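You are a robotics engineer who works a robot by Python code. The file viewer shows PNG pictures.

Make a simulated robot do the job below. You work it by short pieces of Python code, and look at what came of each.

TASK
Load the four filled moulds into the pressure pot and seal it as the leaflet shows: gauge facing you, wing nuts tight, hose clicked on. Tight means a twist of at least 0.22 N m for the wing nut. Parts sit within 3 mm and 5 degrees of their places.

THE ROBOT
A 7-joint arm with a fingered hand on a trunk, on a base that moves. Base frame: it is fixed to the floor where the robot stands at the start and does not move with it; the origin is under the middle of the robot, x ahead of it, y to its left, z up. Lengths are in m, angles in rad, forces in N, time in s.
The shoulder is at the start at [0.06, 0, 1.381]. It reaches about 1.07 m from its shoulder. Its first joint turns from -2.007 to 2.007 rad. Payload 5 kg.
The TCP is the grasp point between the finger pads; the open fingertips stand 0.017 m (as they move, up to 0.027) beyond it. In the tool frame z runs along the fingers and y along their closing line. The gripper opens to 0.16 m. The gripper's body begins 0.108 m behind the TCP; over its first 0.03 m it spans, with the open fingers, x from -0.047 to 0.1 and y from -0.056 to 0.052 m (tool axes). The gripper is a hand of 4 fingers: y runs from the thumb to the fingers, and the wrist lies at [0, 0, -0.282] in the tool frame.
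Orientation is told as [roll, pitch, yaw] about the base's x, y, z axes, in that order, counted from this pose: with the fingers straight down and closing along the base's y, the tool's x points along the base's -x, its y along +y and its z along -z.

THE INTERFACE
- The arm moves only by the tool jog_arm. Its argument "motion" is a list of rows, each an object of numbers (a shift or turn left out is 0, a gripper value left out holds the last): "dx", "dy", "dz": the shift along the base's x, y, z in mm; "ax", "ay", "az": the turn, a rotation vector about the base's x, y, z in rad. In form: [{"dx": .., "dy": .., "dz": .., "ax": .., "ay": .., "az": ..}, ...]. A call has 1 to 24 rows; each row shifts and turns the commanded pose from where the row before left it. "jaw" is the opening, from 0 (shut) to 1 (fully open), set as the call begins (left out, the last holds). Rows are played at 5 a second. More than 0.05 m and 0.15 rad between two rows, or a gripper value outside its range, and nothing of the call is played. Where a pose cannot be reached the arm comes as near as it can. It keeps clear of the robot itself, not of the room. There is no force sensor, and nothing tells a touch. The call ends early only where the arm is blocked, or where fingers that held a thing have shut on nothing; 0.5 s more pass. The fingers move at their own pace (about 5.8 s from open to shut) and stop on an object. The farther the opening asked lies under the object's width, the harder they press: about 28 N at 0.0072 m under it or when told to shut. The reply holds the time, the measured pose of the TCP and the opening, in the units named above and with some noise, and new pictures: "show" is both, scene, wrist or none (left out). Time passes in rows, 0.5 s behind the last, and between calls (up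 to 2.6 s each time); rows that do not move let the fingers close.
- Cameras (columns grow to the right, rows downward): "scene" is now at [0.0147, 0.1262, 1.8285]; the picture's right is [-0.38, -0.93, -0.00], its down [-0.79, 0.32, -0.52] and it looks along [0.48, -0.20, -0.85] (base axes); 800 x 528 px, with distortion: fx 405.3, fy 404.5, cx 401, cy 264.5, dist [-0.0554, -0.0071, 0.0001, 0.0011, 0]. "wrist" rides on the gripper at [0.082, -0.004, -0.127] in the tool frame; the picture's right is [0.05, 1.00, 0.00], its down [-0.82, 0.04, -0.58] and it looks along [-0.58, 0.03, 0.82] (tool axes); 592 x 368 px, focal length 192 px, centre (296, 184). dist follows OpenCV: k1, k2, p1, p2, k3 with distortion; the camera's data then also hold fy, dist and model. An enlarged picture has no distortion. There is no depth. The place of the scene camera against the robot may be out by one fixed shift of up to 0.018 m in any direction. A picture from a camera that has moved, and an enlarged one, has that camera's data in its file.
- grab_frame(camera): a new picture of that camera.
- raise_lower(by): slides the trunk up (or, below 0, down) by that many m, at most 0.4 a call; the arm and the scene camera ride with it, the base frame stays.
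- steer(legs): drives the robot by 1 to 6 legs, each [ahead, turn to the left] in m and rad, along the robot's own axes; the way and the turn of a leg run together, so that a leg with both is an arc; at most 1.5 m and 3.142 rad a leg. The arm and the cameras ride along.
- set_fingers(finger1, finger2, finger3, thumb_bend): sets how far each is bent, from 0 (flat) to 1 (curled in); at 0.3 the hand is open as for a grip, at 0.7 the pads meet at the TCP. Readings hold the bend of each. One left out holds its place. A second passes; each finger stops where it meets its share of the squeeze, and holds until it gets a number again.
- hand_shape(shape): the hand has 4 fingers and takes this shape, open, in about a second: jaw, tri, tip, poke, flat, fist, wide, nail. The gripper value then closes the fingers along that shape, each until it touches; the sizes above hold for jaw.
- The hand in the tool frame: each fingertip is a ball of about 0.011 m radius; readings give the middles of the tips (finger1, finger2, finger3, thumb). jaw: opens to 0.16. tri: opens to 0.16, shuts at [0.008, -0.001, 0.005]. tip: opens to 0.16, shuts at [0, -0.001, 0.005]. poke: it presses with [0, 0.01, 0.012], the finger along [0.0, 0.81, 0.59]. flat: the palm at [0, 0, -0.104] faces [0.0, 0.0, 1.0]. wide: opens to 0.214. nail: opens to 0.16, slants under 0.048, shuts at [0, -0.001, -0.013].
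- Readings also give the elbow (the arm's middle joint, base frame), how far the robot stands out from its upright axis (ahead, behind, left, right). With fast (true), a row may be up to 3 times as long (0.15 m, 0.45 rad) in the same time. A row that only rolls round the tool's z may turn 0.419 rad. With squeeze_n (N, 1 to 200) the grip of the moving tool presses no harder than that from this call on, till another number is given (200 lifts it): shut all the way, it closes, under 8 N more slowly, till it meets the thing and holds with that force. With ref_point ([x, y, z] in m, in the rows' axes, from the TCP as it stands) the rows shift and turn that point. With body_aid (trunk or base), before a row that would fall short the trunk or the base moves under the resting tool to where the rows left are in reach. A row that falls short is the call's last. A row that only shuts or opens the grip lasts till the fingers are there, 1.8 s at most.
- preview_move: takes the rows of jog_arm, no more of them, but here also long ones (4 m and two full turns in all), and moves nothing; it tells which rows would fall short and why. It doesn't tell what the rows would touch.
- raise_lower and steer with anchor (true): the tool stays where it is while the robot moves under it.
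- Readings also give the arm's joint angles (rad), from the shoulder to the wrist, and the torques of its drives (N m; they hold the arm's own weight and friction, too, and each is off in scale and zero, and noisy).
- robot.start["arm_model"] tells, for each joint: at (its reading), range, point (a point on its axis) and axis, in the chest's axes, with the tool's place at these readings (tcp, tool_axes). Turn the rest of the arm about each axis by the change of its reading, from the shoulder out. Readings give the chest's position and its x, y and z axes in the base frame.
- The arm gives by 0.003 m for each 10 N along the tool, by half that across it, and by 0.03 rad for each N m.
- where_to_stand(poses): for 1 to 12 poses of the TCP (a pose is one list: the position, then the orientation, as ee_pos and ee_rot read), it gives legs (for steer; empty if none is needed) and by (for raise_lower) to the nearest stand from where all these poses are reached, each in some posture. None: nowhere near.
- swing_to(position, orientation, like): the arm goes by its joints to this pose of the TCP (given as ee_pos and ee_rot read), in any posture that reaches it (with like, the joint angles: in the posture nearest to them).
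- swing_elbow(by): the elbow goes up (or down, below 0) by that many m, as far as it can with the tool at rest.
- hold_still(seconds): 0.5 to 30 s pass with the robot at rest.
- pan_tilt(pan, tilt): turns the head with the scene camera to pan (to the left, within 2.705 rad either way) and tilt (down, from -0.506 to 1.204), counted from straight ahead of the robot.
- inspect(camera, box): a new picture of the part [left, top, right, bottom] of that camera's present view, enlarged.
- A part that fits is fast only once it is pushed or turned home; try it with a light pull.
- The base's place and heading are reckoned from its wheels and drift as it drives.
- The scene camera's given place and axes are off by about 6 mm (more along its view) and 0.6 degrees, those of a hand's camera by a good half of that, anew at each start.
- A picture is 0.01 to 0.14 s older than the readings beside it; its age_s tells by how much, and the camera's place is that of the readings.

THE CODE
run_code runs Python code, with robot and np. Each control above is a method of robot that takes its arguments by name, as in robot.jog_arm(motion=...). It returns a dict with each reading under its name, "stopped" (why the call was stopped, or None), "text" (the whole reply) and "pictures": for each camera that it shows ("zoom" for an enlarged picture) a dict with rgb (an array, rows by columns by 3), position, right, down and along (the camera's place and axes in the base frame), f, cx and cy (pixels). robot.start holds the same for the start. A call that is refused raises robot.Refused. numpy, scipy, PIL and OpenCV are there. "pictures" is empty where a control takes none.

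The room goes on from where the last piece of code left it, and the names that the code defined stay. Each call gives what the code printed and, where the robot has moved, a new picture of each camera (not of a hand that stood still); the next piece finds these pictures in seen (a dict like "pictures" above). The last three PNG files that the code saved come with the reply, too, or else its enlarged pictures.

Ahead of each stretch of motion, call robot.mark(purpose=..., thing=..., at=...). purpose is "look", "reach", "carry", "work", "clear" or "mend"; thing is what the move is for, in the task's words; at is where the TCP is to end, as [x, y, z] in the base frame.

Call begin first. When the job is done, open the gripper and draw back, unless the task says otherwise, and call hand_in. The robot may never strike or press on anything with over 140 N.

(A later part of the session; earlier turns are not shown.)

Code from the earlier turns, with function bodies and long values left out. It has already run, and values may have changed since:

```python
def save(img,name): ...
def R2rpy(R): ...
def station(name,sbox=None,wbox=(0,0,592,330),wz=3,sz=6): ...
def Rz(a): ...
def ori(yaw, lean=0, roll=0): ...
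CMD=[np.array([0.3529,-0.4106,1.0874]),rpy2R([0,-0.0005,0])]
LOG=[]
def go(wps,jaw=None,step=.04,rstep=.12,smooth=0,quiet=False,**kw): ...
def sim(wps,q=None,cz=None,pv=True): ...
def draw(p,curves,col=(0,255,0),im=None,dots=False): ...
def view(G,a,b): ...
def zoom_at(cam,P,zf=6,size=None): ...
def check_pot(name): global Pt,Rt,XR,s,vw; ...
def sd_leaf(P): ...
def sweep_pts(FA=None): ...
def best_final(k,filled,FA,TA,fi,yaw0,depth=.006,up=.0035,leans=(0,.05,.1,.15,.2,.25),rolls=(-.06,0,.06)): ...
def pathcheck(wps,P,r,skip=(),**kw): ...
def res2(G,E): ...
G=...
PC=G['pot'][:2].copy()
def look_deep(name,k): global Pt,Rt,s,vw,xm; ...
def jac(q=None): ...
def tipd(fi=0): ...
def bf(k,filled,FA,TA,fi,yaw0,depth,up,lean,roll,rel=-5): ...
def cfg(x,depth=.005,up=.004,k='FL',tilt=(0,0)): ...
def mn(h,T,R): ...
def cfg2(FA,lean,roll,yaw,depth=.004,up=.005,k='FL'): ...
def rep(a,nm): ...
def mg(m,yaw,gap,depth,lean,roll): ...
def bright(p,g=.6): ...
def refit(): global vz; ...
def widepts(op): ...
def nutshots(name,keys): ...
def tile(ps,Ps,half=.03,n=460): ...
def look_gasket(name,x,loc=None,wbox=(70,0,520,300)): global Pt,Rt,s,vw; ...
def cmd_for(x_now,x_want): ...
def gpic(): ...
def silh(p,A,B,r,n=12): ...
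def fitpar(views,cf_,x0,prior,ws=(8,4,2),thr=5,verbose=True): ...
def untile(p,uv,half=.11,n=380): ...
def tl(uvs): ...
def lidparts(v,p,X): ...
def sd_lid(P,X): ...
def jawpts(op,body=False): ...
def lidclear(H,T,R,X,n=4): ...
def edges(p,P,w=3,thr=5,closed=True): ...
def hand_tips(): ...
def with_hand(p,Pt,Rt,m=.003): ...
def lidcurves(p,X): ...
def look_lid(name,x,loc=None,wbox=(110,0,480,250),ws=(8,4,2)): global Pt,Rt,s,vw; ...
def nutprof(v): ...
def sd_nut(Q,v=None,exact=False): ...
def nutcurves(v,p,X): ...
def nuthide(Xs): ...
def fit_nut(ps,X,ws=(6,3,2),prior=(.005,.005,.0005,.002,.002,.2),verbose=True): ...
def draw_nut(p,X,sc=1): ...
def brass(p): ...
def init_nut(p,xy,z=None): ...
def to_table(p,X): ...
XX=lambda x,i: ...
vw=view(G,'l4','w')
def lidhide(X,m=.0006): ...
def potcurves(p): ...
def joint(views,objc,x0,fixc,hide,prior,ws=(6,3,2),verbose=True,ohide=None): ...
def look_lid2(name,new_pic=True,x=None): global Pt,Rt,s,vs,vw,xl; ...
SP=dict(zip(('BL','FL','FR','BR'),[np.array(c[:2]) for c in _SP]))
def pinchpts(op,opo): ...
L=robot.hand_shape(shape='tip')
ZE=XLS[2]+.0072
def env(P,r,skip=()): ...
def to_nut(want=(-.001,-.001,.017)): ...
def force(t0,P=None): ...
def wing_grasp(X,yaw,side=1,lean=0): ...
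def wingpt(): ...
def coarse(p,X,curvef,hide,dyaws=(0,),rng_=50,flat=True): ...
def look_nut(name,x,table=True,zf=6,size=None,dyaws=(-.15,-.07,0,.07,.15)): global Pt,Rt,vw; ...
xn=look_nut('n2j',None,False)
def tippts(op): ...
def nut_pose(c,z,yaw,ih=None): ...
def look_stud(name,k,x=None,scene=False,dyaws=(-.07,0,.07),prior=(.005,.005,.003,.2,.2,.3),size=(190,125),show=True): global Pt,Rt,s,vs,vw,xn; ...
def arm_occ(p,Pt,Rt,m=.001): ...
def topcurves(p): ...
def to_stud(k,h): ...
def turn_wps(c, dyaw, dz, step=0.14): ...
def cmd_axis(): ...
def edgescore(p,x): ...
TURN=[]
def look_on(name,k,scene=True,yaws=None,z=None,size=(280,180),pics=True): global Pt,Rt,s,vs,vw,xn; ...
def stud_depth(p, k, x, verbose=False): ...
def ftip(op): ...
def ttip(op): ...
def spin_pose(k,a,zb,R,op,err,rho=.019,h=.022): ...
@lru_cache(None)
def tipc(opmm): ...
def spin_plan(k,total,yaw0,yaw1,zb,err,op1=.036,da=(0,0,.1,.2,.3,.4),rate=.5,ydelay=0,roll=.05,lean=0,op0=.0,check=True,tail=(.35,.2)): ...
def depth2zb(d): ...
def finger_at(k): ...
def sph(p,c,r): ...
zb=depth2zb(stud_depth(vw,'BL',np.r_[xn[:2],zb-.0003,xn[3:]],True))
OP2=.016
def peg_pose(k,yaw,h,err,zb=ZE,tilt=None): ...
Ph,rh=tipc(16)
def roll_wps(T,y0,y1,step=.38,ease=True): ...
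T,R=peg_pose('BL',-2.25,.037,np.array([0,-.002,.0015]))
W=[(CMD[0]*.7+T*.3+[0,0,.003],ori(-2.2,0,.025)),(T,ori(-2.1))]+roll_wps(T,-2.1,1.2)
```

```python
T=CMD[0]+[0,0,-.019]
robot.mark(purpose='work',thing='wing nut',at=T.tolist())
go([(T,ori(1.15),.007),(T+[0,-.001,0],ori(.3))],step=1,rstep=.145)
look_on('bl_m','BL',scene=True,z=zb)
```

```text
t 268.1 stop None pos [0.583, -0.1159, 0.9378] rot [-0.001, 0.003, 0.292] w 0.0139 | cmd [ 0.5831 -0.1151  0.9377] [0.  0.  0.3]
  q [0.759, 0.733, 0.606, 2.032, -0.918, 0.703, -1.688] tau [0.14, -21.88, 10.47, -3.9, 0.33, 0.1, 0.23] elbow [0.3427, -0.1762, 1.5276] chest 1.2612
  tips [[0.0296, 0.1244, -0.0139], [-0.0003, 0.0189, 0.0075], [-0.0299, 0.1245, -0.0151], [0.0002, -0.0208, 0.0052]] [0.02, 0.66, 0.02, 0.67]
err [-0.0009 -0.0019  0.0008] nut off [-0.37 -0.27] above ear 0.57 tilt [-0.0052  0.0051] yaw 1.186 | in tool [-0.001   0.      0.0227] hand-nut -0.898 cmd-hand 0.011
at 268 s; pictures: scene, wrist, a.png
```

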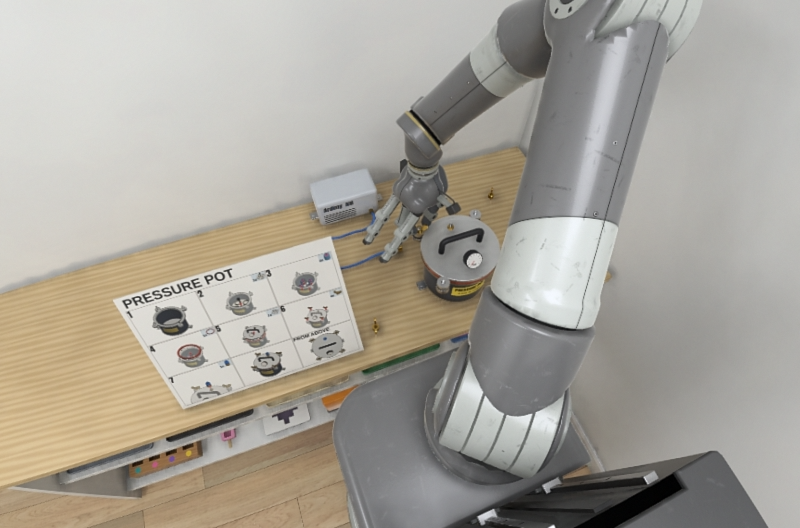

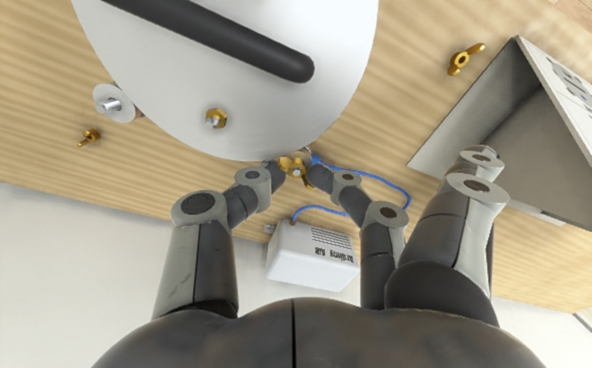

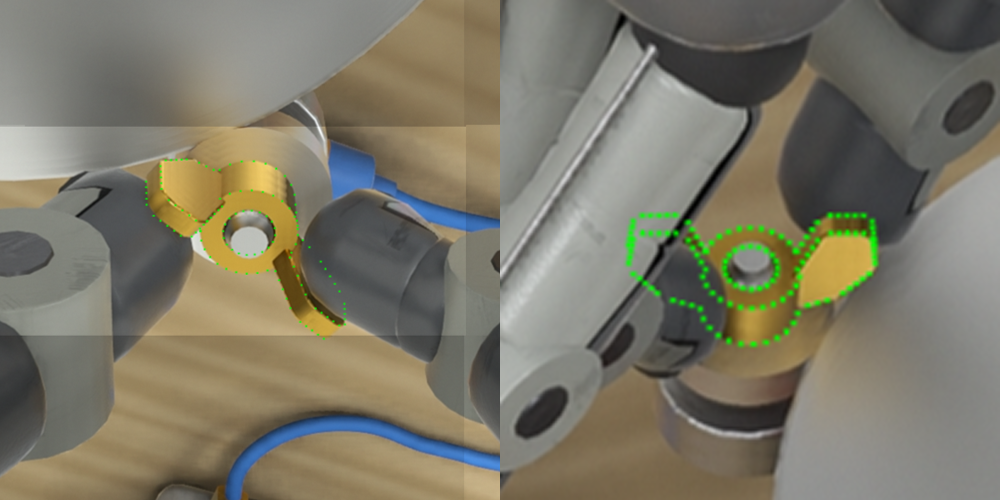

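```python
def twist(k,d,name,shift=(0,0,0),scene=True,rs=.09):
    go([(CMD[0]+shift,Rz(-d)@CMD[1])],step=1,rstep=rs);look_on(name,k,scene=scene,z=ZE,yaws=R2rpy(CMD[1])[2]+np.arange(.6,1.6,.03))
    print('TWIST',round(L['joint torques'][6]-.23,2))
twist('BL',.25,'bl_n',(.0005,0,0))
```

```text
t 269.2 stop None pos [0.582, -0.1169, 0.9362] rot [0.0, 0.003, 0.045] w 0.0161 | cmd [ 0.5836 -0.1151  0.9377] [0.   0.   0.05]
  q [0.719, 0.721, 0.56, 2.028, -0.86, 0.682, -1.473] tau [0.24, -23.12, 10.72, -4.91, 0.46, -0.55, 0.19] elbow [0.3478, -0.1671, 1.526] chest 1.2612
  tips [[0.0296, 0.1244, -0.0139], [0.0004, 0.0176, 0.0063], [-0.0299, 0.1245, -0.0151], [0.0001, -0.0207, 0.0039]] [0.02, 0.66, 0.02, 0.66]
err [-0.0008 -0.0011 -0.0004] nut off [-0.47 -0.36] above ear 0.56 tilt [-0.0042  0.0011] yaw 0.914 | in tool [-0.0002 -0.0007  0.0215] hand-nut -0.870 cmd-hand 0.005
TWIST -0.04
at 269 s; pictures: scene, wrist, a.png
```

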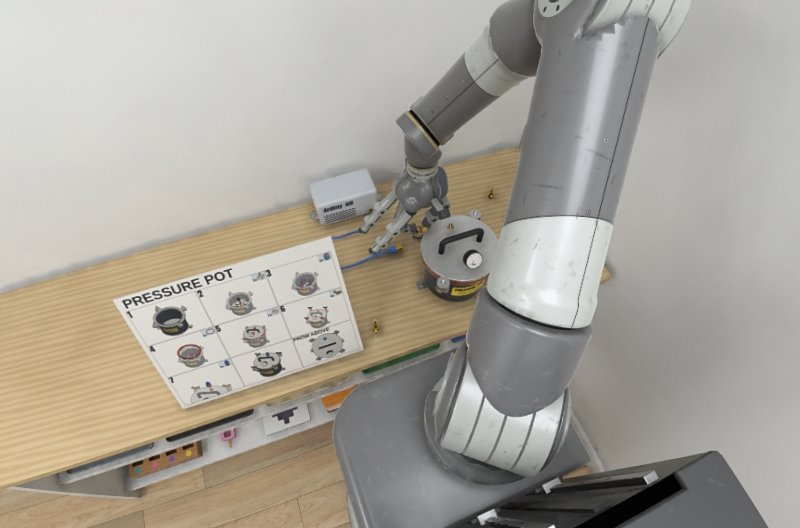

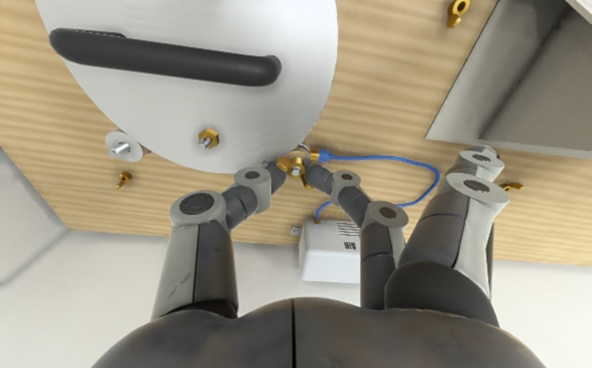

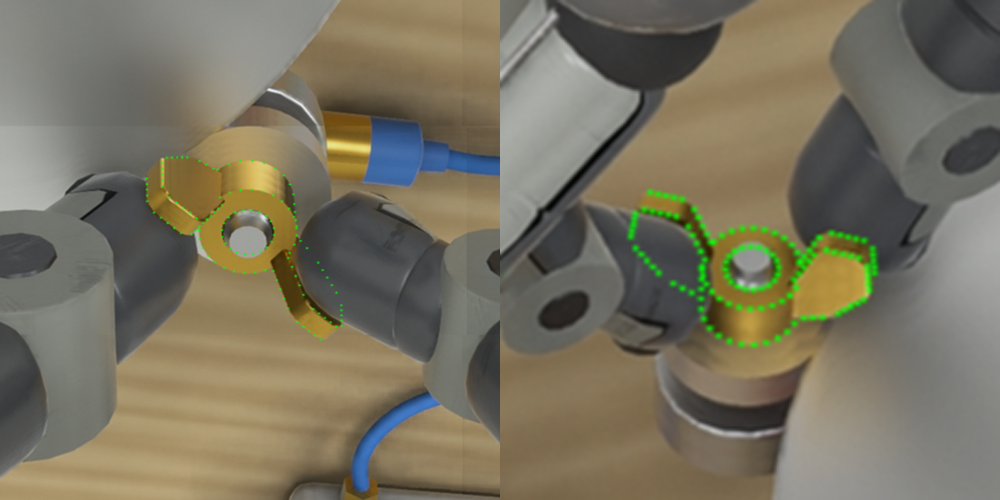

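```python
twist('BL',.35,'bl_o',(0,0,.0003),rs=.12);stud_depth(vw,'BL',np.r_[xn[:2],ZE,xn[3:]],True)
```

```text
t 270.3 stop None pos [0.5835, -0.116, 0.9385] rot [-0.001, 0.003, -0.304] w 0.0168 | cmd [ 0.5836 -0.1151  0.938 ] [ 0.   0.  -0.3]
  q [0.681, 0.702, 0.513, 2.03, -0.796, 0.665, -1.166] tau [-0.13, -22.68, 9.91, -5.63, 0.55, -0.29, 0.31] elbow [0.3479, -0.1559, 1.5354] chest 1.2609
  tips [[0.0296, 0.1244, -0.0139], [-0.0007, 0.0188, 0.0072], [-0.0299, 0.1245, -0.0151], [-0.0001, -0.0221, 0.0041]] [0.02, 0.66, 0.02, 0.65]
err [-0.0006 -0.0005  0.0004] nut off [-0.27 -0.45] above ear 0.11 tilt [-0.0116  0.0039] yaw 0.598 | in tool [-0.0005 -0.0011  0.0231] hand-nut -0.902 cmd-hand 0.004
TWIST 0.08
[-0.33 -0.38 -3.03  3.    4.31  8.  ] [np.int64(40), np.int64(41), np.int64(39)] 0.04
at 270 s; pictures: scene, wrist, a.png
```

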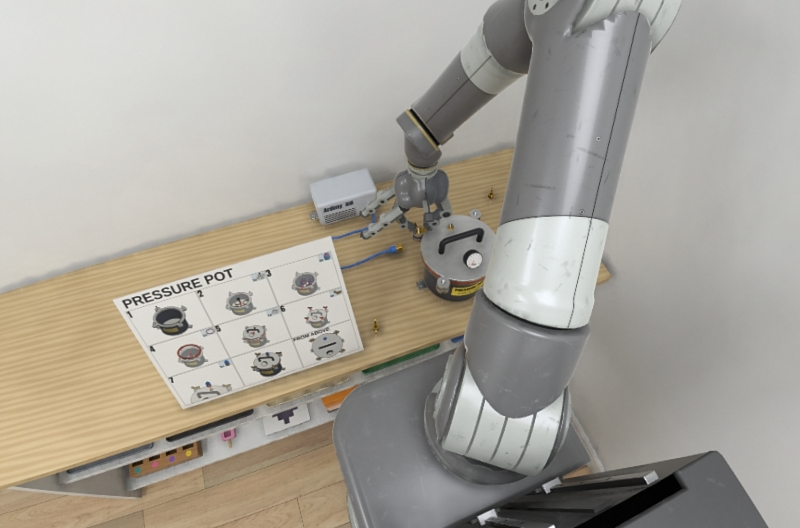

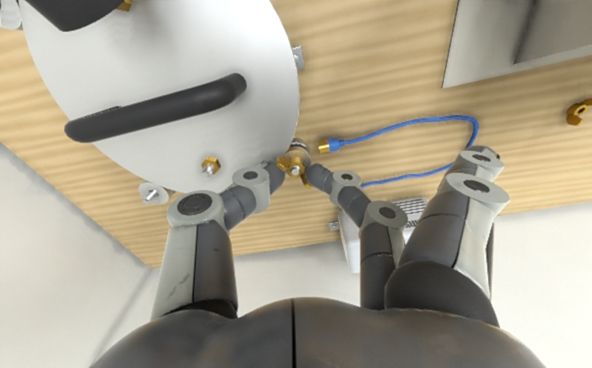

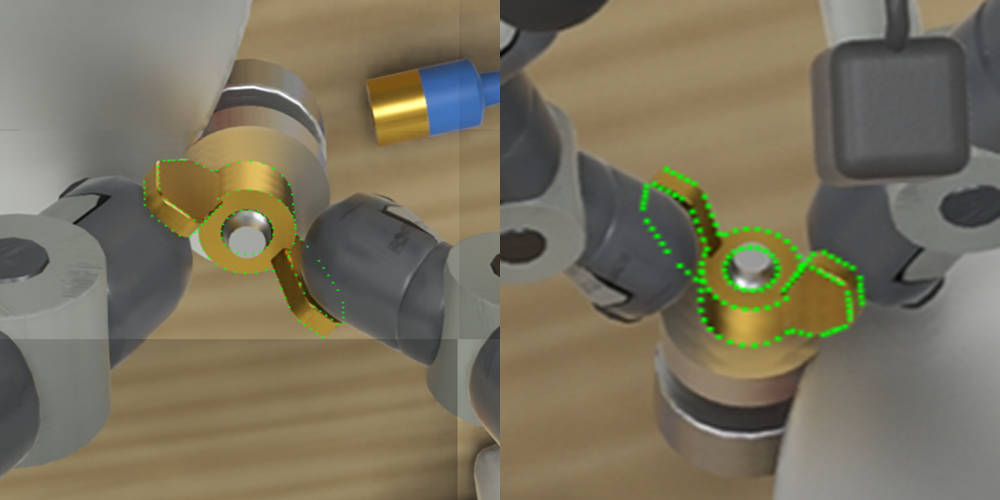

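```python
twist('BL',.3,'bl_p',(0,-.0007,0),rs=.1);stud_depth(vw,'BL',np.r_[xn[:2],ZE,xn[3:]],True)
```

```text
t 271.4 stop None pos [0.583, -0.118, 0.9384] rot [-0.002, 0.005, -0.604] w 0.0158 | cmd [ 0.5836 -0.1158  0.938 ] [ 0.   0.  -0.6]
  q [0.634, 0.686, 0.454, 2.025, -0.717, 0.646, -0.922] tau [0.17, -23.02, 8.69, -6.38, 0.27, -0.73, 0.25] elbow [0.3511, -0.1456, 1.5376] chest 1.2608
  tips [[0.0296, 0.1244, -0.0139], [-0.0002, 0.0187, 0.0051], [-0.0299, 0.1245, -0.0151], [-0.0004, -0.0211, 0.0046]] [0.02, 0.66, 0.02, 0.67]
err [-0.     -0.0002  0.0004] nut off [ 0.03 -0.15] above ear 0.07 tilt [-0.0083 -0.0023] yaw 0.308 | in tool [-0.0002 -0.0006  0.0232] hand-nut -0.915 cmd-hand 0.007
TWIST 0.02
[-0.01 -0.07 -3.11  3.02  4.31  8.  ] [np.int64(40), np.int64(38), np.int64(47)] 0.04
at 271 s; pictures: scene, wrist, a.png
```

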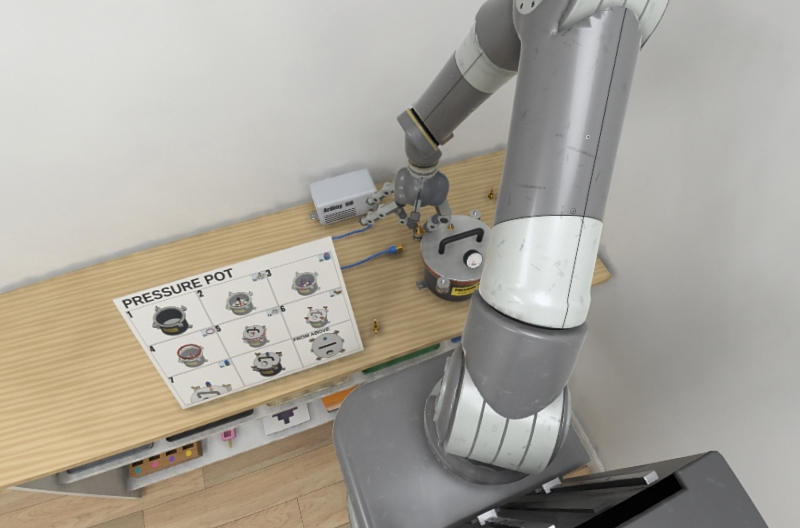

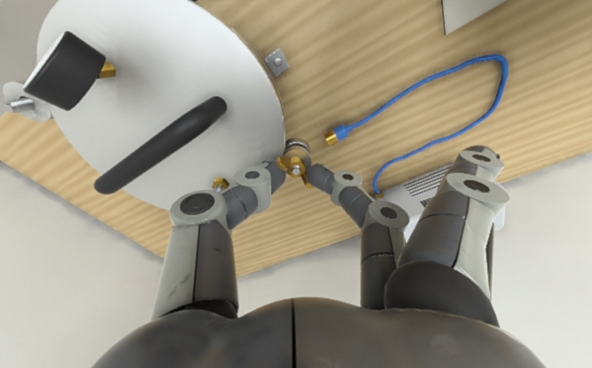

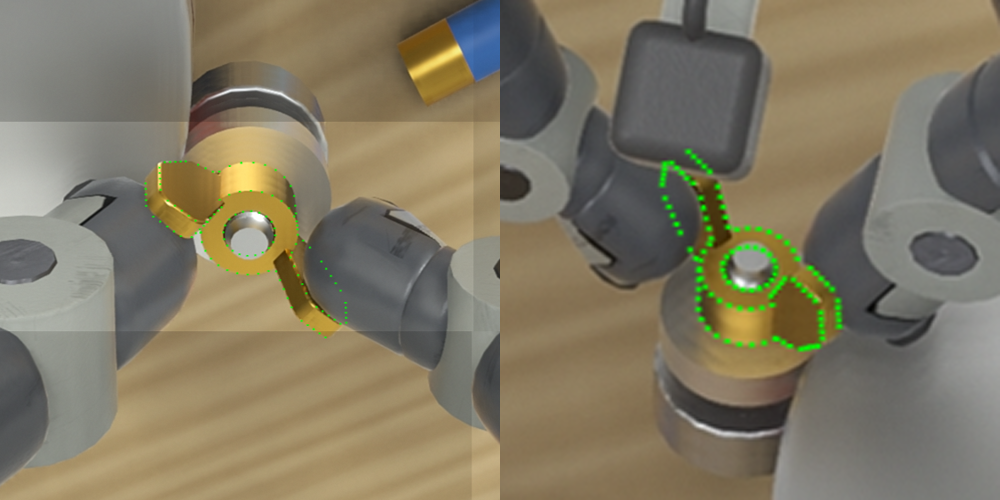

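```python
twist('BL',.35,'bl_q',(0,-.0003,0),rs=.12);stud_depth(vw,'BL',np.r_[xn[:2],ZE,xn[3:]],True)
```

```text
t 272.5 stop None pos [0.5831, -0.1178, 0.9387] rot [0.002, 0.0, -0.948] w 0.0145 | cmd [ 0.5836 -0.1161  0.938 ] [ 0.    0.   -0.95]
  q [0.569, 0.665, 0.377, 2.032, -0.625, 0.609, -0.632] tau [-0.34, -23.26, 7.36, -5.58, 0.4, -0.4, 0.3] elbow [0.3522, -0.1298, 1.5413] chest 1.2608
  tips [[0.0296, 0.1244, -0.0139], [0.0001, 0.0178, 0.0068], [-0.0299, 0.1245, -0.0151], [-0.0004, -0.0211, 0.0046]] [0.02, 0.66, 0.02, 0.66]
err [ 0.0005 -0.0001  0.0003] nut off [-0.01 -0.49] above ear -0.05 tilt [-0.0084 -0.0087] yaw -0.021 | in tool [ 0.     -0.0011  0.0231] hand-nut -0.931 cmd-hand 0.002
TWIST 0.07
[-0.16 -0.38 -3.16  3.01  4.3   7.99] [np.int64(40), np.int64(39), np.int64(42)] 0.04
at 272 s; pictures: scene, wrist, a.png
```

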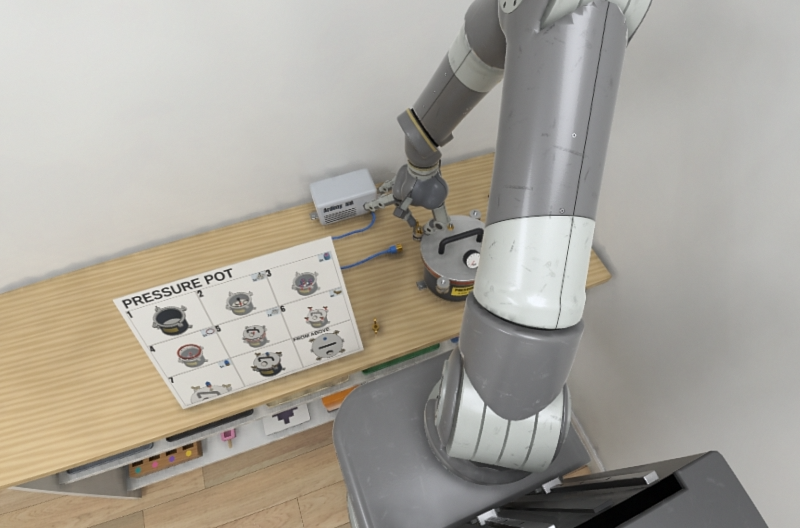

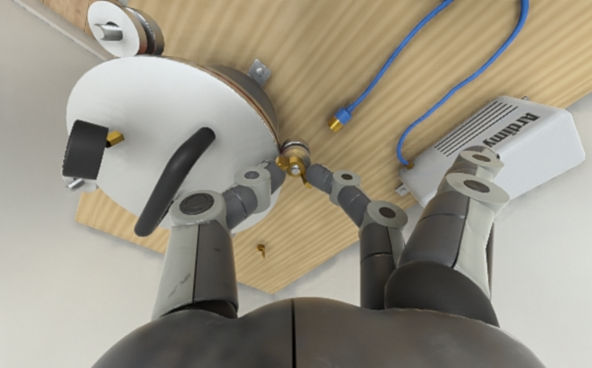

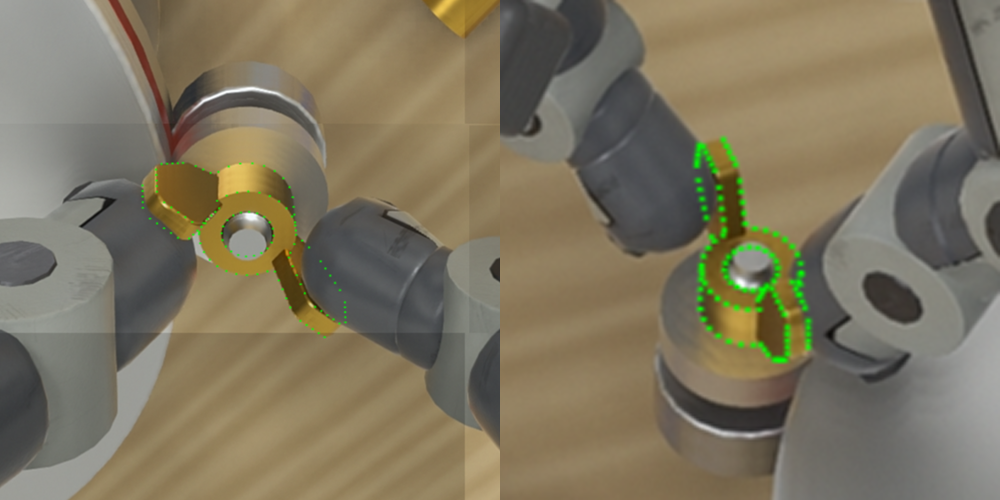

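```python
twist('BL',.4,'bl_r',(-.0006,-.0004,0),rs=.14);stud_depth(vw,'BL',np.r_[xn[:2],ZE,xn[3:]],True)
```

```text
t 273.6 stop None pos [0.5812, -0.1157, 0.9383] rot [0.003, -0.001, -1.348] w 0.0185 | cmd [ 0.583  -0.1165  0.938 ] [ 0.    0.   -1.35]
  q [0.497, 0.649, 0.29, 2.035, -0.508, 0.581, -0.319] tau [-0.29, -22.5, 5.43, -4.39, 0.82, 0.41, 0.46] elbow [0.36, -0.1139, 1.5445] chest 1.2608
  tips [[0.03, 0.1195, -0.0116], [0.0001, 0.0178, 0.0058], [-0.0305, 0.1227, -0.0132], [0.0002, -0.02, 0.0031]] [0.04, 0.66, 0.04, 0.65]
err [ 0.001   0.0008 -0.0009] nut off [ 0.17 -0.56] above ear -0.94 tilt [0.0003 0.0063] yaw -0.503 | in tool [-0.0012 -0.0008  0.0229] hand-nut -0.842 cmd-hand -0.005
TWIST 0.23
[-0.02 -0.07 -3.26  2.98  4.31  7.98] [np.int64(39), np.int64(35), np.int64(29)] 0.04
at 274 s; pictures: scene, wrist, a.png
```

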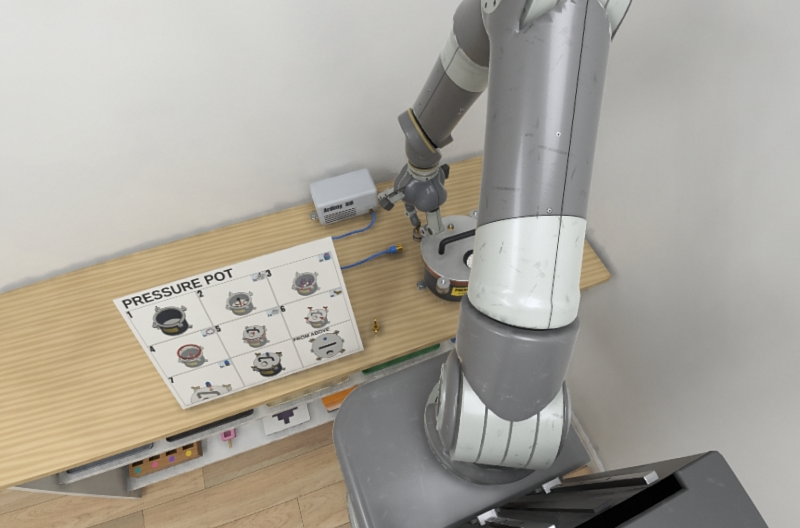

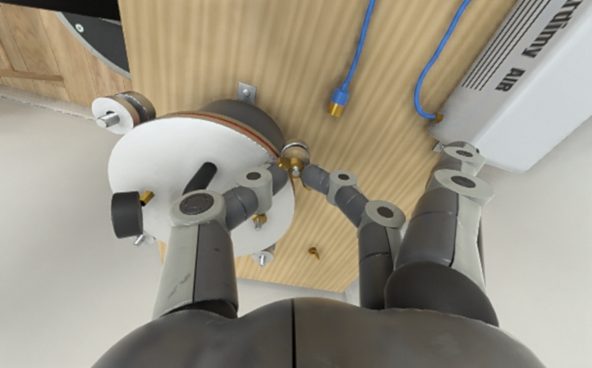

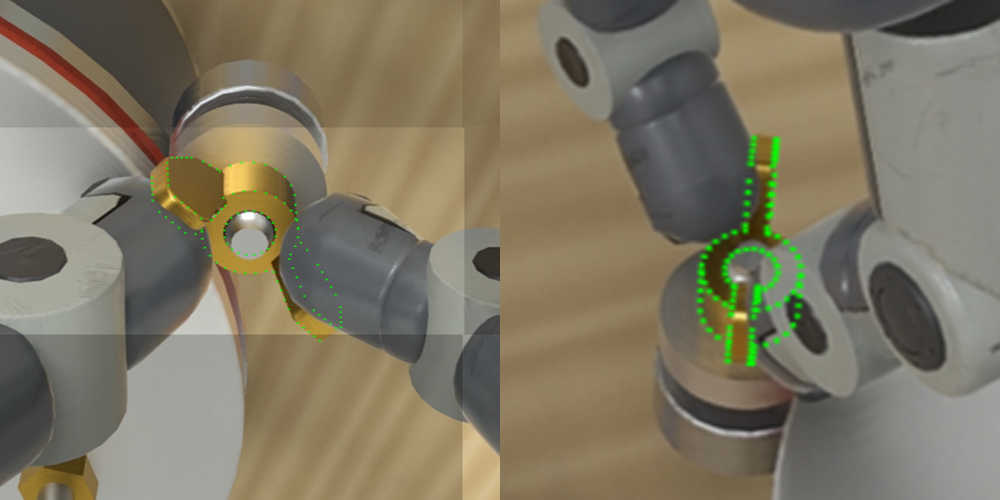

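```python
twist('BL',.25,'bl_s',(0,-.0005,0),rs=.09);stud_depth(vw,'BL',np.r_[xn[:2],ZE,xn[3:]],True)
```

```text
t 274.9 stop None pos [0.5822, -0.1178, 0.9391] rot [0.002, 0.002, -1.595] w 0.0157 | cmd [ 0.583 -0.117  0.938] [ 0.   0.  -1.6]
  q [0.447, 0.641, 0.23, 2.035, -0.436, 0.574, -0.127] tau [0.93, -23.29, 1.98, -4.86, -0.02, -0.09, 0.36] elbow [0.3621, -0.1066, 1.5464] chest 1.2608
  tips [[0.0304, 0.1162, -0.0083], [-0.0005, 0.0178, 0.007], [-0.0302, 0.1174, -0.0078], [0.0002, -0.0206, 0.0036]] [0.1, 0.66, 0.09, 0.65]
err [0.0011 0.0013 0.0009] nut off [ 0.06 -0.52] above ear -0.77 tilt [-0.001  0.005] yaw -0.668 | in tool [-0.0012 -0.0004  0.0245] hand-nut -0.925 cmd-hand -0.008
TWIST 0.13
[ 0.01 -0.04 -3.33  3.01  4.32  8.02] [np.int64(40), np.int64(36), np.int64(38)] 0.04
at 275 s; pictures: scene, wrist, a.png
```

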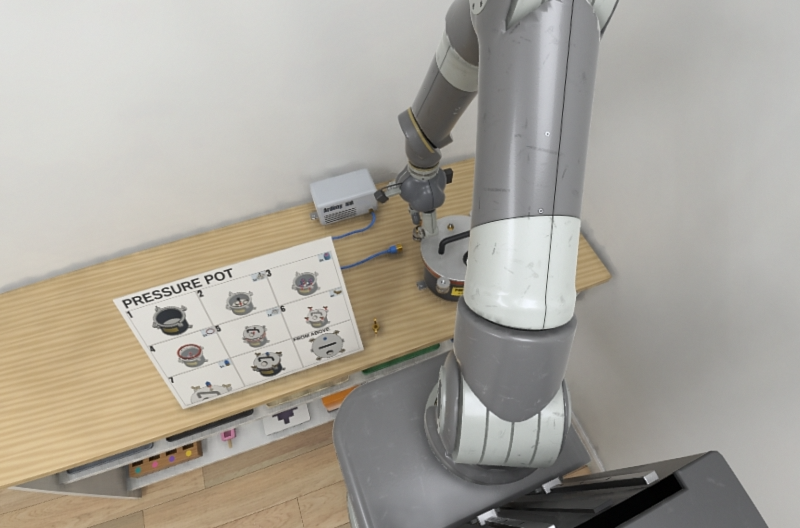

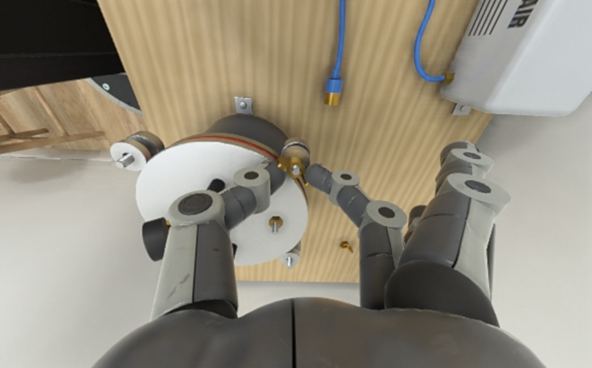

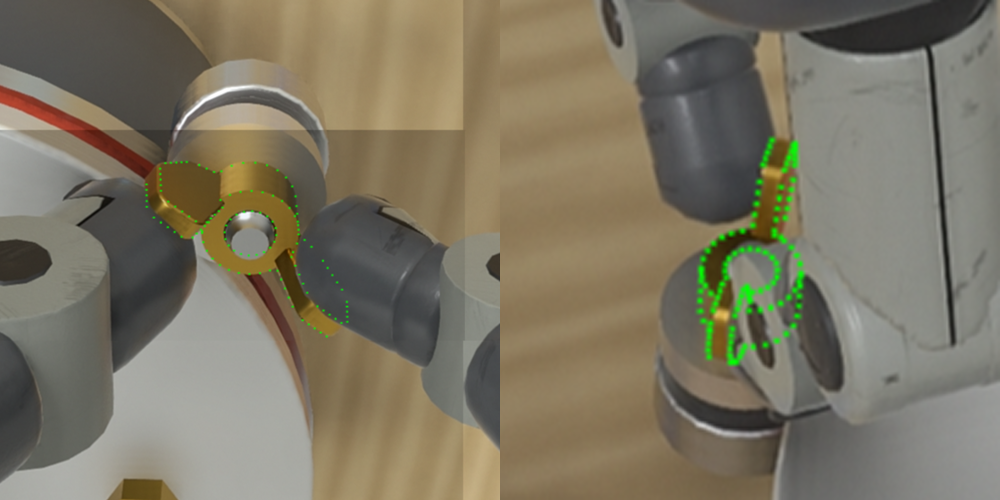

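```python
twist('BL',.3,'bl_t',(0,-.0007,-.0007),rs=.1);stud_depth(vw,'BL',np.r_[xn[:2],ZE,xn[3:]],True)
```

```text
t 276.0 stop None pos [0.5825, -0.118, 0.939] rot [-0.001, 0.004, -1.9] w 0.0156 | cmd [ 0.583  -0.1177  0.9373] [ 0.   0.  -1.9]
  q [0.391, 0.635, 0.162, 2.032, -0.34, 0.569, 0.096] tau [1.18, -23.49, 1.69, -4.82, 0.06, -0.23, 0.47] elbow [0.3661, -0.095, 1.5462] chest 1.2608
  tips [[0.0297, 0.1046, -0.0005], [0.0005, 0.0179, 0.0055], [-0.0301, 0.105, -0.0005], [0.0002, -0.0206, 0.0036]] [0.19, 0.66, 0.18, 0.65]
err [0.0015 0.0015 0.0015] nut off [0.18 0.51] above ear 0.67 tilt [0.0043 0.0005] yaw -0.957 | in tool [-0.0002 -0.001   0.0229] hand-nut -0.941 cmd-hand -0.002
TWIST 0.24
[ 0.01 -0.01 -3.46  3.01  4.3   8.  ] [np.int64(40), np.int64(32), np.int64(36)] 0.04
at 276 s; pictures: scene, wrist, a.png
```

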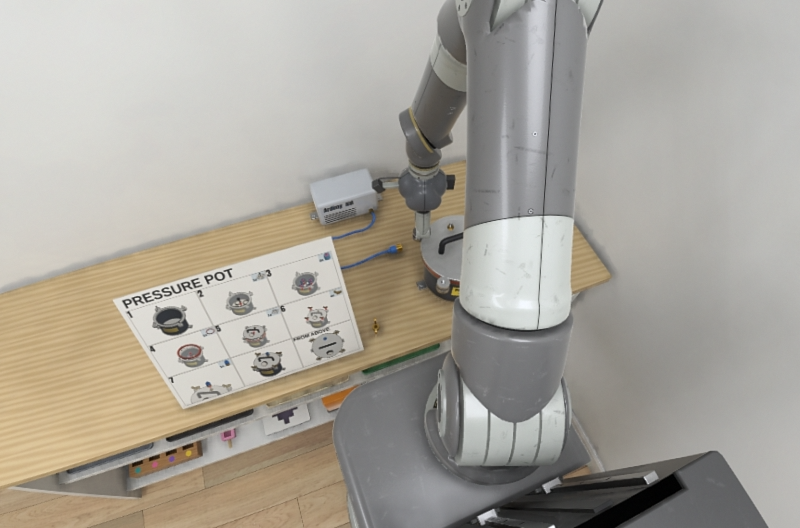

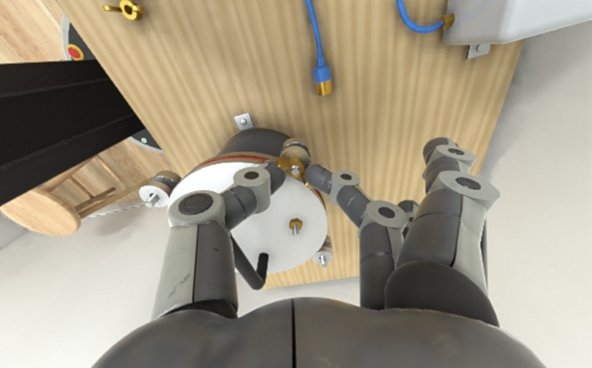

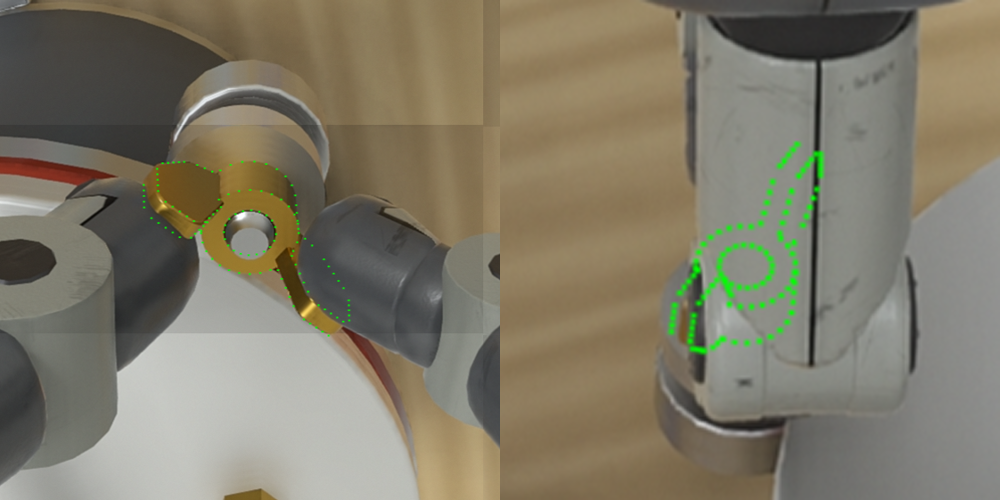

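```python
twist('BL',.5,'bl_u',(-.0005,0,-.0003),rs=.13,scene=False);stud_depth(vw,'BL',np.r_[xn[:2],ZE-.0005,xn[3:]],True)
```

```text
t 277.3 stop None pos [0.5817, -0.1172, 0.9382] rot [-0.002, 0.002, -2.393] w 0.0159 | cmd [ 0.5825 -0.1177  0.937 ] [ 0.   0.  -2.4]
  q [0.307, 0.63, 0.063, 2.032, -0.216, 0.56, 0.489] tau [1.29, -23.33, 0.88, -4.56, 0.18, -0.21, 0.52] elbow [0.3708, -0.0746, 1.5486] chest 1.261
  tips [[0.0302, 0.0981, 0.003], [-0.0002, 0.0175, 0.0064], [-0.0301, 0.0978, 0.0031], [0.0001, -0.0217, 0.0042]] [0.25, 0.67, 0.24, 0.65]
err [ 0.0011 -0.0009 -0.0018] nut off [-0.95 -0.93] above ear -2.54 tilt [ 0.0081 -0.0009] yaw -1.426 | in tool [ 0.0001 -0.0016  0.0226] hand-nut -0.964 cmd-hand -0.010
TWIST 0.29
[ 0.03  0.01 -3.46  2.94  4.2   7.82] [np.int64(40), np.int64(28), np.int64(44)] 0.04
at 277 s; pictures: scene, wrist, a.png
```

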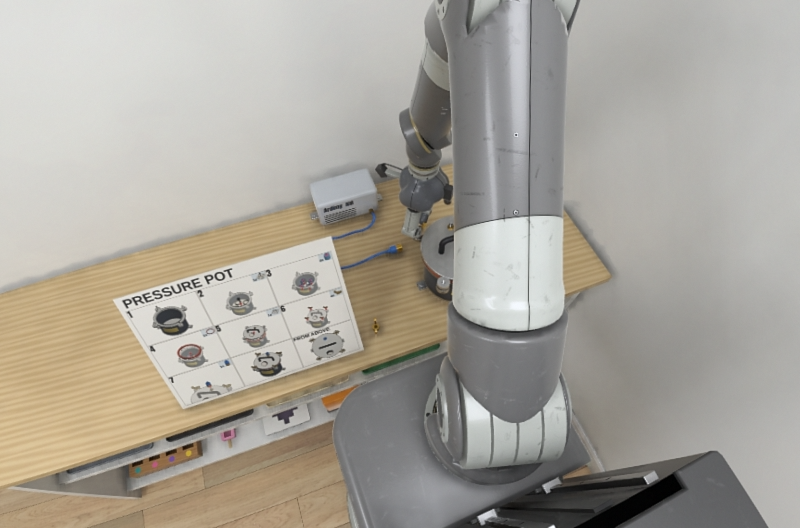

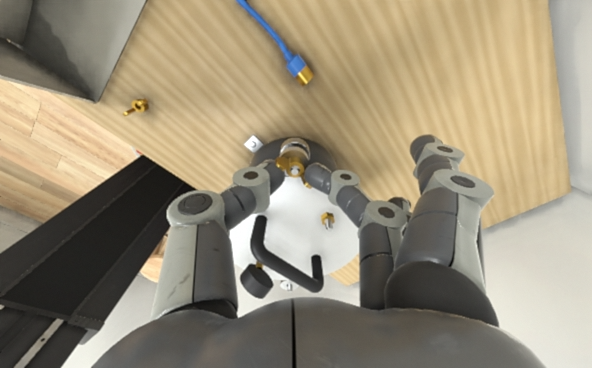

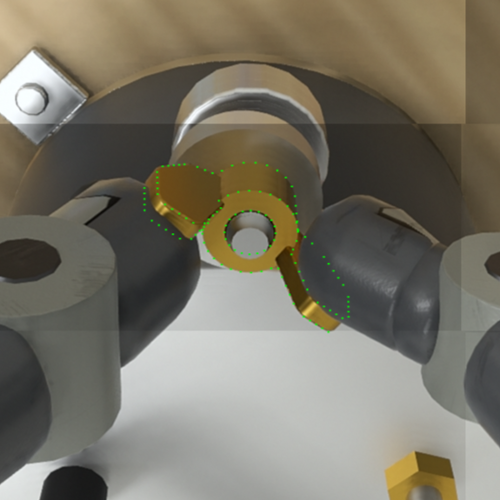

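```python
twist('BL',.5,'bl_v',(0,.0003,0),rs=.13,scene=False);stud_depth(vw,'BL',np.r_[xn[:2],ZE-.0005,xn[3:]],True)
print(robot.grab_frame(camera='wrist')['text'])
```

```text
t 278.6 stop None pos [0.5812, -0.1171, 0.9377] rot [-0.001, 0.001, -2.897] w 0.0172 | cmd [ 0.5825 -0.1174  0.937 ] [ 0.   0.  -2.9]
  q [0.197, 0.63, -0.063, 2.033, -0.054, 0.555, 0.859] tau [-0.15, -22.87, 0.34, -5.36, 0.31, -0.36, 0.51] elbow [0.3773, -0.0548, 1.5472] chest 1.261
  tips [[0.0302, 0.0981, 0.003], [-0.0002, 0.0175, 0.0064], [-0.0301, 0.0978, 0.0031], [0.0007, -0.0209, 0.0044]] [0.24, 0.67, 0.24, 0.65]
err [ 0.0014 -0.0003  0.0003] nut off [0.67 0.13] above ear 0.77 tilt [-0.0019 -0.0095] yaw -1.926 | in tool [ 0.0006 -0.0015  0.0213] hand-nut -0.963 cmd-hand -0.011
TWIST 0.28
[-0.   -0.04 -3.54  3.01  4.27  8.01] [np.int64(40), np.int64(35), np.int64(39)] 0.04
taken
at 279 s; pictures: scene, wrist, a.png
```

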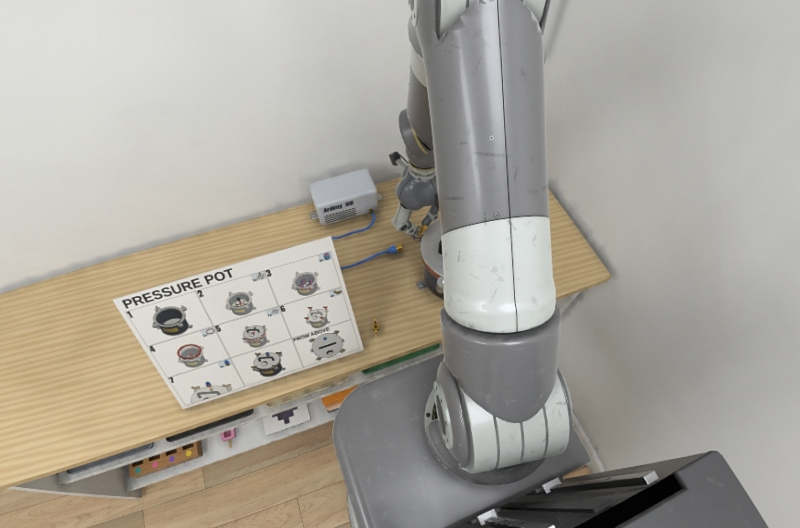

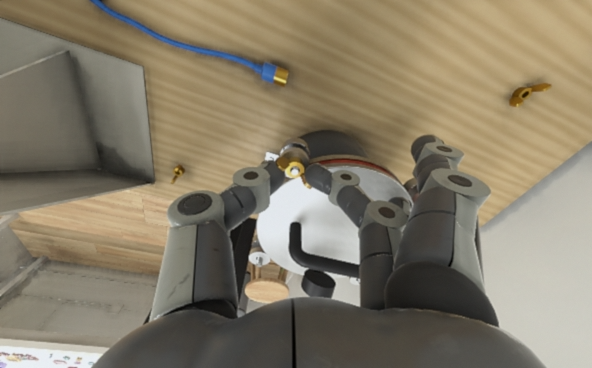

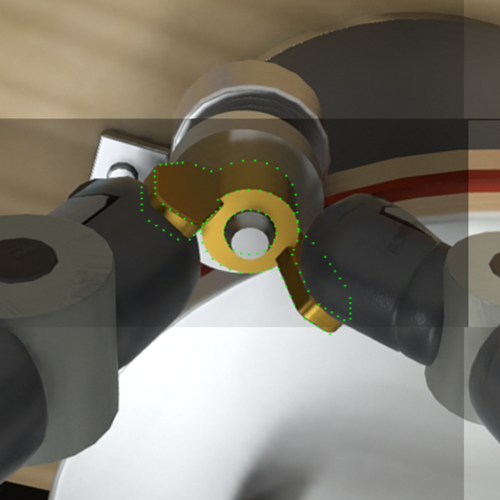

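```python
print([k for k in robot.preview_move(motion=[{'dz':1}])])
def tau_avg(n=6):
    global L
    t=[]
    for i in range(n): r=robot.hold_still(seconds=.5);t.append(r['joint torques'])
    t=np.array(t);print('tau7',t[:,6],'mean %.3f'%t[:,6].mean());return t.mean(0)
tau_avg(5)
pq=None
for i,e in enumerate(LOG):
    R=e['cmd'][1];q=e['L']['joint angles'][6];print(i,e['L']['clock'],'up',R[2,:2].round(2),'dq7 %.2f'%(q-(pq if pq is not None else q)),'tau7',e['L']['joint torques'][6],'w',e['L']['gripper_width']) if np.linalg.norm(R[2,:2])<.13 else None;pq=q
```

```text
['stopped', 'text', 'every row is in reach', 'fingertips at the last pose, as now bent (base frame)', 'pictures']
tau7 [0.33 0.38 0.41 0.39 0.44] mean 0.390
0 3.5 up [-0.05  0.  ] dq7 0.00 tau7 0.2 w 0.1184
1 5.7 up [-0.1  0. ] dq7 0.17 tau7 0.24 w 0.0801
42 135.8 up [0.06 0.  ] dq7 1.94 tau7 0.26 w 0.1234
43 138.0 up [0.06 0.  ] dq7 0.01 tau7 0.24 w 0.1214
44 141.4 up [0.06 0.  ] dq7 0.03 tau7 0.24 w 0.1226
45 142.4 up [0.06 0.  ] dq7 -0.00 tau7 0.23 w 0.1234
46 145.2 up [0.06 0.  ] dq7 0.00 tau7 0.24 w 0.1226
49 156.1 up [0.1  0.06] dq7 0.01 tau7 0.19 w 0.0445
51 159.2 up [0.11 0.05] dq7 0.05 tau7 0.29 w 0.0444
52 160.5 up [0.11 0.05] dq7 0.00 tau7 0.28 w 0.0444
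55 172.4 up [0. 0.] dq7 -0.58 tau7 0.23 w 0.1985
56 174.3 up [0. 0.] dq7 0.01 tau7 0.2 w 0.1985
57 177.2 up [0. 0.] dq7 -0.01 tau7 0.18 w 0.1734
58 182.4 up [0.02 0.  ] dq7 0.17 tau7 0.24 w 0.173
59 183.1 up [0.02 0.  ] dq7 0.03 tau7 0.25 w 0.1719
60 184.1 up [ 0. -0.] dq7 0.04 tau7 0.29 w 0.1734
61 185.3 up [-0.04  0.  ] dq7 0.06 tau7 0.14 w 0.1735
62 185.8 up [-0.04  0.  ] dq7 -0.00 tau7 0.23 w 0.1738
63 189.1 up [-0.  0.] dq7 -0.17 tau7 0.18 w 0.1989
75 219.3 up [0. 0.] dq7 -0.85 tau7 0.29 w 0.0292
76 221.0 up [0. 0.] dq7 0.03 tau7 0.23 w 0.0292
77 223.0 up [0. 0.] dq7 0.00 tau7 0.27 w 0.0086
78 224.1 up [0. 0.] dq7 0.00 tau7 0.23 w 0.0011
79 226.0 up [0.   0.05] dq7 -0.08 tau7 0.18 w 0.0256
80 227.3 up [0.   0.03] dq7 0.04 tau7 0.22 w 0.0264
81 228.9 up [0.  0.1] dq7 -0.28 tau7 0.24 w 0.0207
82 230.7 up [0.  0.1] dq7 -0.01 tau7 0.27 w 0.0004
83 231.8 up [0.  0.1] dq7 -0.01 tau7 0.22 w 0.0004
84 235.9 up [0.02 0.11] dq7 -1.08 tau7 0.17 w 0.0003
85 237.2 up [0.02 0.11] dq7 0.02 tau7 0.33 w 0.0003
86 238.4 up [0.02 0.11] dq7 0.01 tau7 0.3 w 0.0003
87 239.1 up [0.02 0.11] dq7 0.00 tau7 0.28 w 0.0003
88 240.0 up [0.02 0.11] dq7 0.00 tau7 0.2 w 0.0
89 242.4 up [0.02 0.11] dq7 1.22 tau7 0.32 w 0.0
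90 244.7 up [0.02 0.11] dq7 1.30 tau7 0.27 w 0.0
91 247.4 up [0.02 0.11] dq7 1.24 tau7 0.3 w 0.0006
92 251.4 up [0.   0.05] dq7 -0.72 tau7 0.14 w 0.0384
93 255.6 up [0.   0.05] dq7 0.01 tau7 0.23 w 0.0375
94 260.5 up [0.   0.05] dq7 0.05 tau7 0.29 w 0.036
95 262.8 up [0.   0.05] dq7 -0.07 tau7 0.33 w 0.0381
96 265.8 up [0. 0.] dq7 -2.97 tau7 0.21 w 0.0167
97 268.1 up [0. 0.] dq7 0.84 tau7 0.23 w 0.0139
98 269.2 up [0. 0.] dq7 0.21 tau7 0.19 w 0.0161
99 270.3 up [0. 0.] dq7 0.31 tau7 0.31 w 0.0168
100 271.4 up [0. 0.] dq7 0.24 tau7 0.25 w 0.0158
101 272.5 up [0. 0.] dq7 0.29 tau7 0.3 w 0.0145
102 273.6 up [0. 0.] dq7 0.31 tau7 0.46 w 0.0185
103 274.9 up [0. 0.] dq7 0.19 tau7 0.36 w 0.0157
104 276.0 up [0. 0.] dq7 0.22 tau7 0.47 w 0.0156
105 277.3 up [0. 0.] dq7 0.39 tau7 0.52 w 0.0159
106 278.6 up [0. 0.] dq7 0.37 tau7 0.51 w 0.0172
at 281 s; pictures: scene, wrist
```

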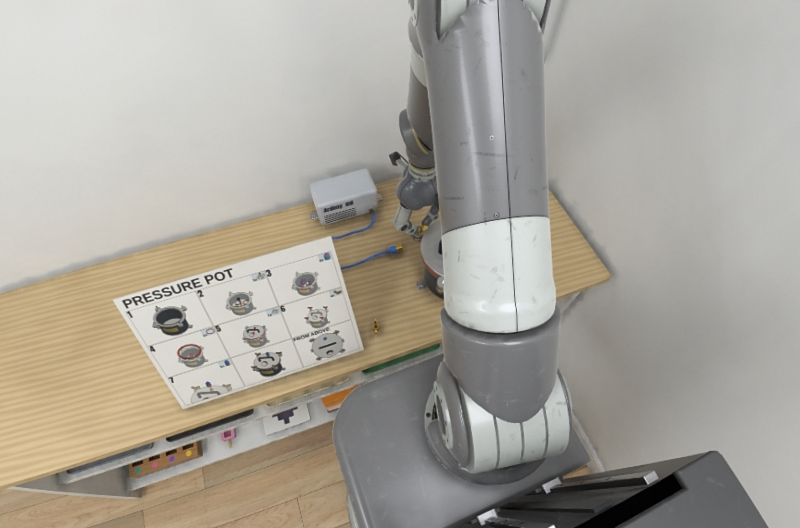

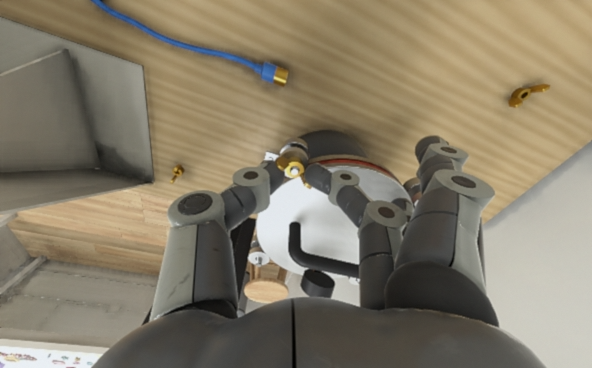

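```python
T,R=peg_pose('BL',0,.036,np.array([-.0003,-.0018,.0008]),zb=ZE-.0005)
robot.mark(purpose='reach',thing='wing nut',at=(T-[0,0,.0185]).tolist())
W=[(CMD[0]+[0,0,.001],ori(-2.78)),(CMD[0]*.5+T*.5,ori(-2.66)),(T,ori(-2.54))]+roll_wps(T,-2.54,.6)
go(W,step=1,rstep=.41)
look_on('bl_w','BL',scene=True,z=ZE);stud_depth(vw,'BL',np.r_[xn[:2],ZE-.0005,xn[3:]],True)
```

```text
t 284.4 stop None pos [0.5848, -0.1158, 0.9577] rot [0.001, 0.003, 0.602] w 0.0158 | cmd [ 0.5838 -0.1151  0.9559] [0.  0.  0.6]
  q [0.812, 0.714, 0.675, 2.033, -0.939, 0.759, -2.009] tau [-0.04, -20.92, 10.93, -5.31, 0.63, -0.24, 0.27] elbow [0.3301, -0.1832, 1.5341] chest 1.2609
  tips [[0.0298, 0.1244, -0.0145], [0.0002, 0.0182, 0.0061], [-0.0299, 0.1231, -0.0136], [0.0002, -0.0202, 0.0039]] [0.01, 0.66, 0.02, 0.66]
err [-0.0003 -0.002  -0.0019] nut off [0.33 0.24] above ear -2.24 tilt [ 0.0003 -0.0105] yaw 1.227 | in tool [0.0001 0.0006 0.0411] hand-nut -0.625 cmd-hand -0.002
[-0.72 -0.57 -3.35  2.97  3.92  7.88] [np.int64(40), np.int64(32), np.int64(47)] 0.05
at 284 s; pictures: scene, wrist, a.png
```

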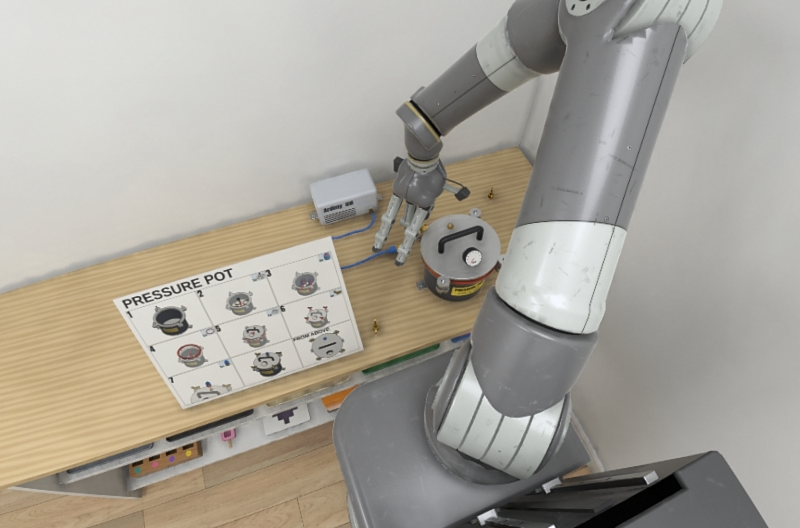

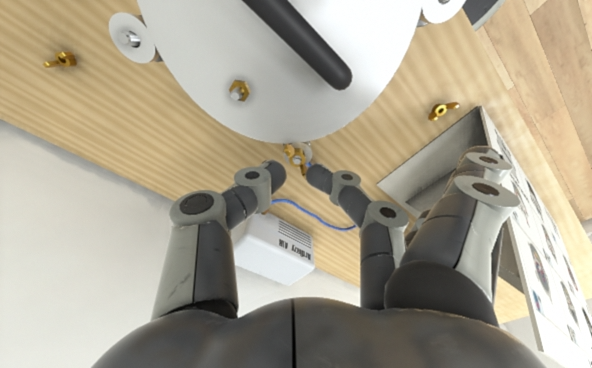

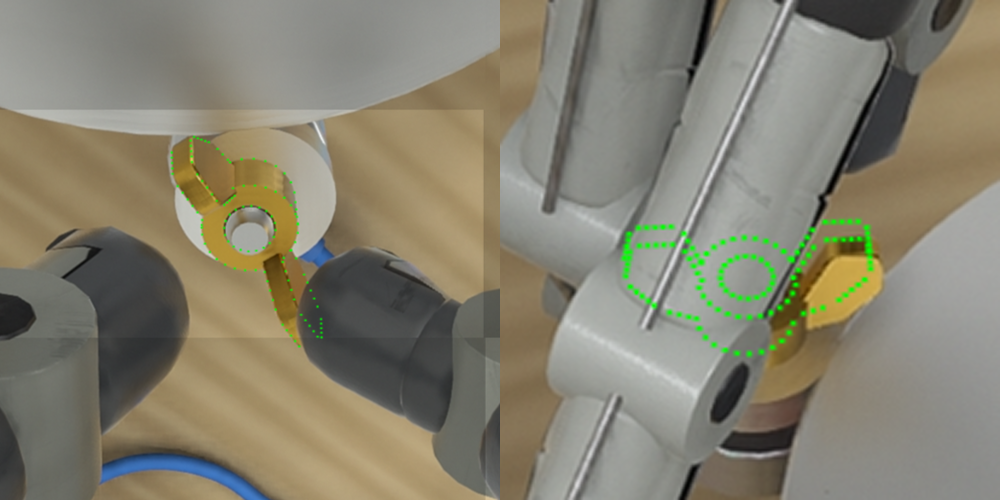

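```python
z=zoom_at('scene',[*PC,ZE]);q=dict(z);q['rgb']=draw(z,topcurves(z),(255,0,0),dots=True)
save(tile([z,q],[[*PC,ZE]]*2,.115,900),'a.png')
s=station('tilt1',wbox=(80,0,520,200),wz=6);save(draw(view(G,'tilt1','w'),topcurves(view(G,'tilt1','w')),(255,0,0),dots=True),'b.png')
```

```text
at 284 s; pictures: a.png
```

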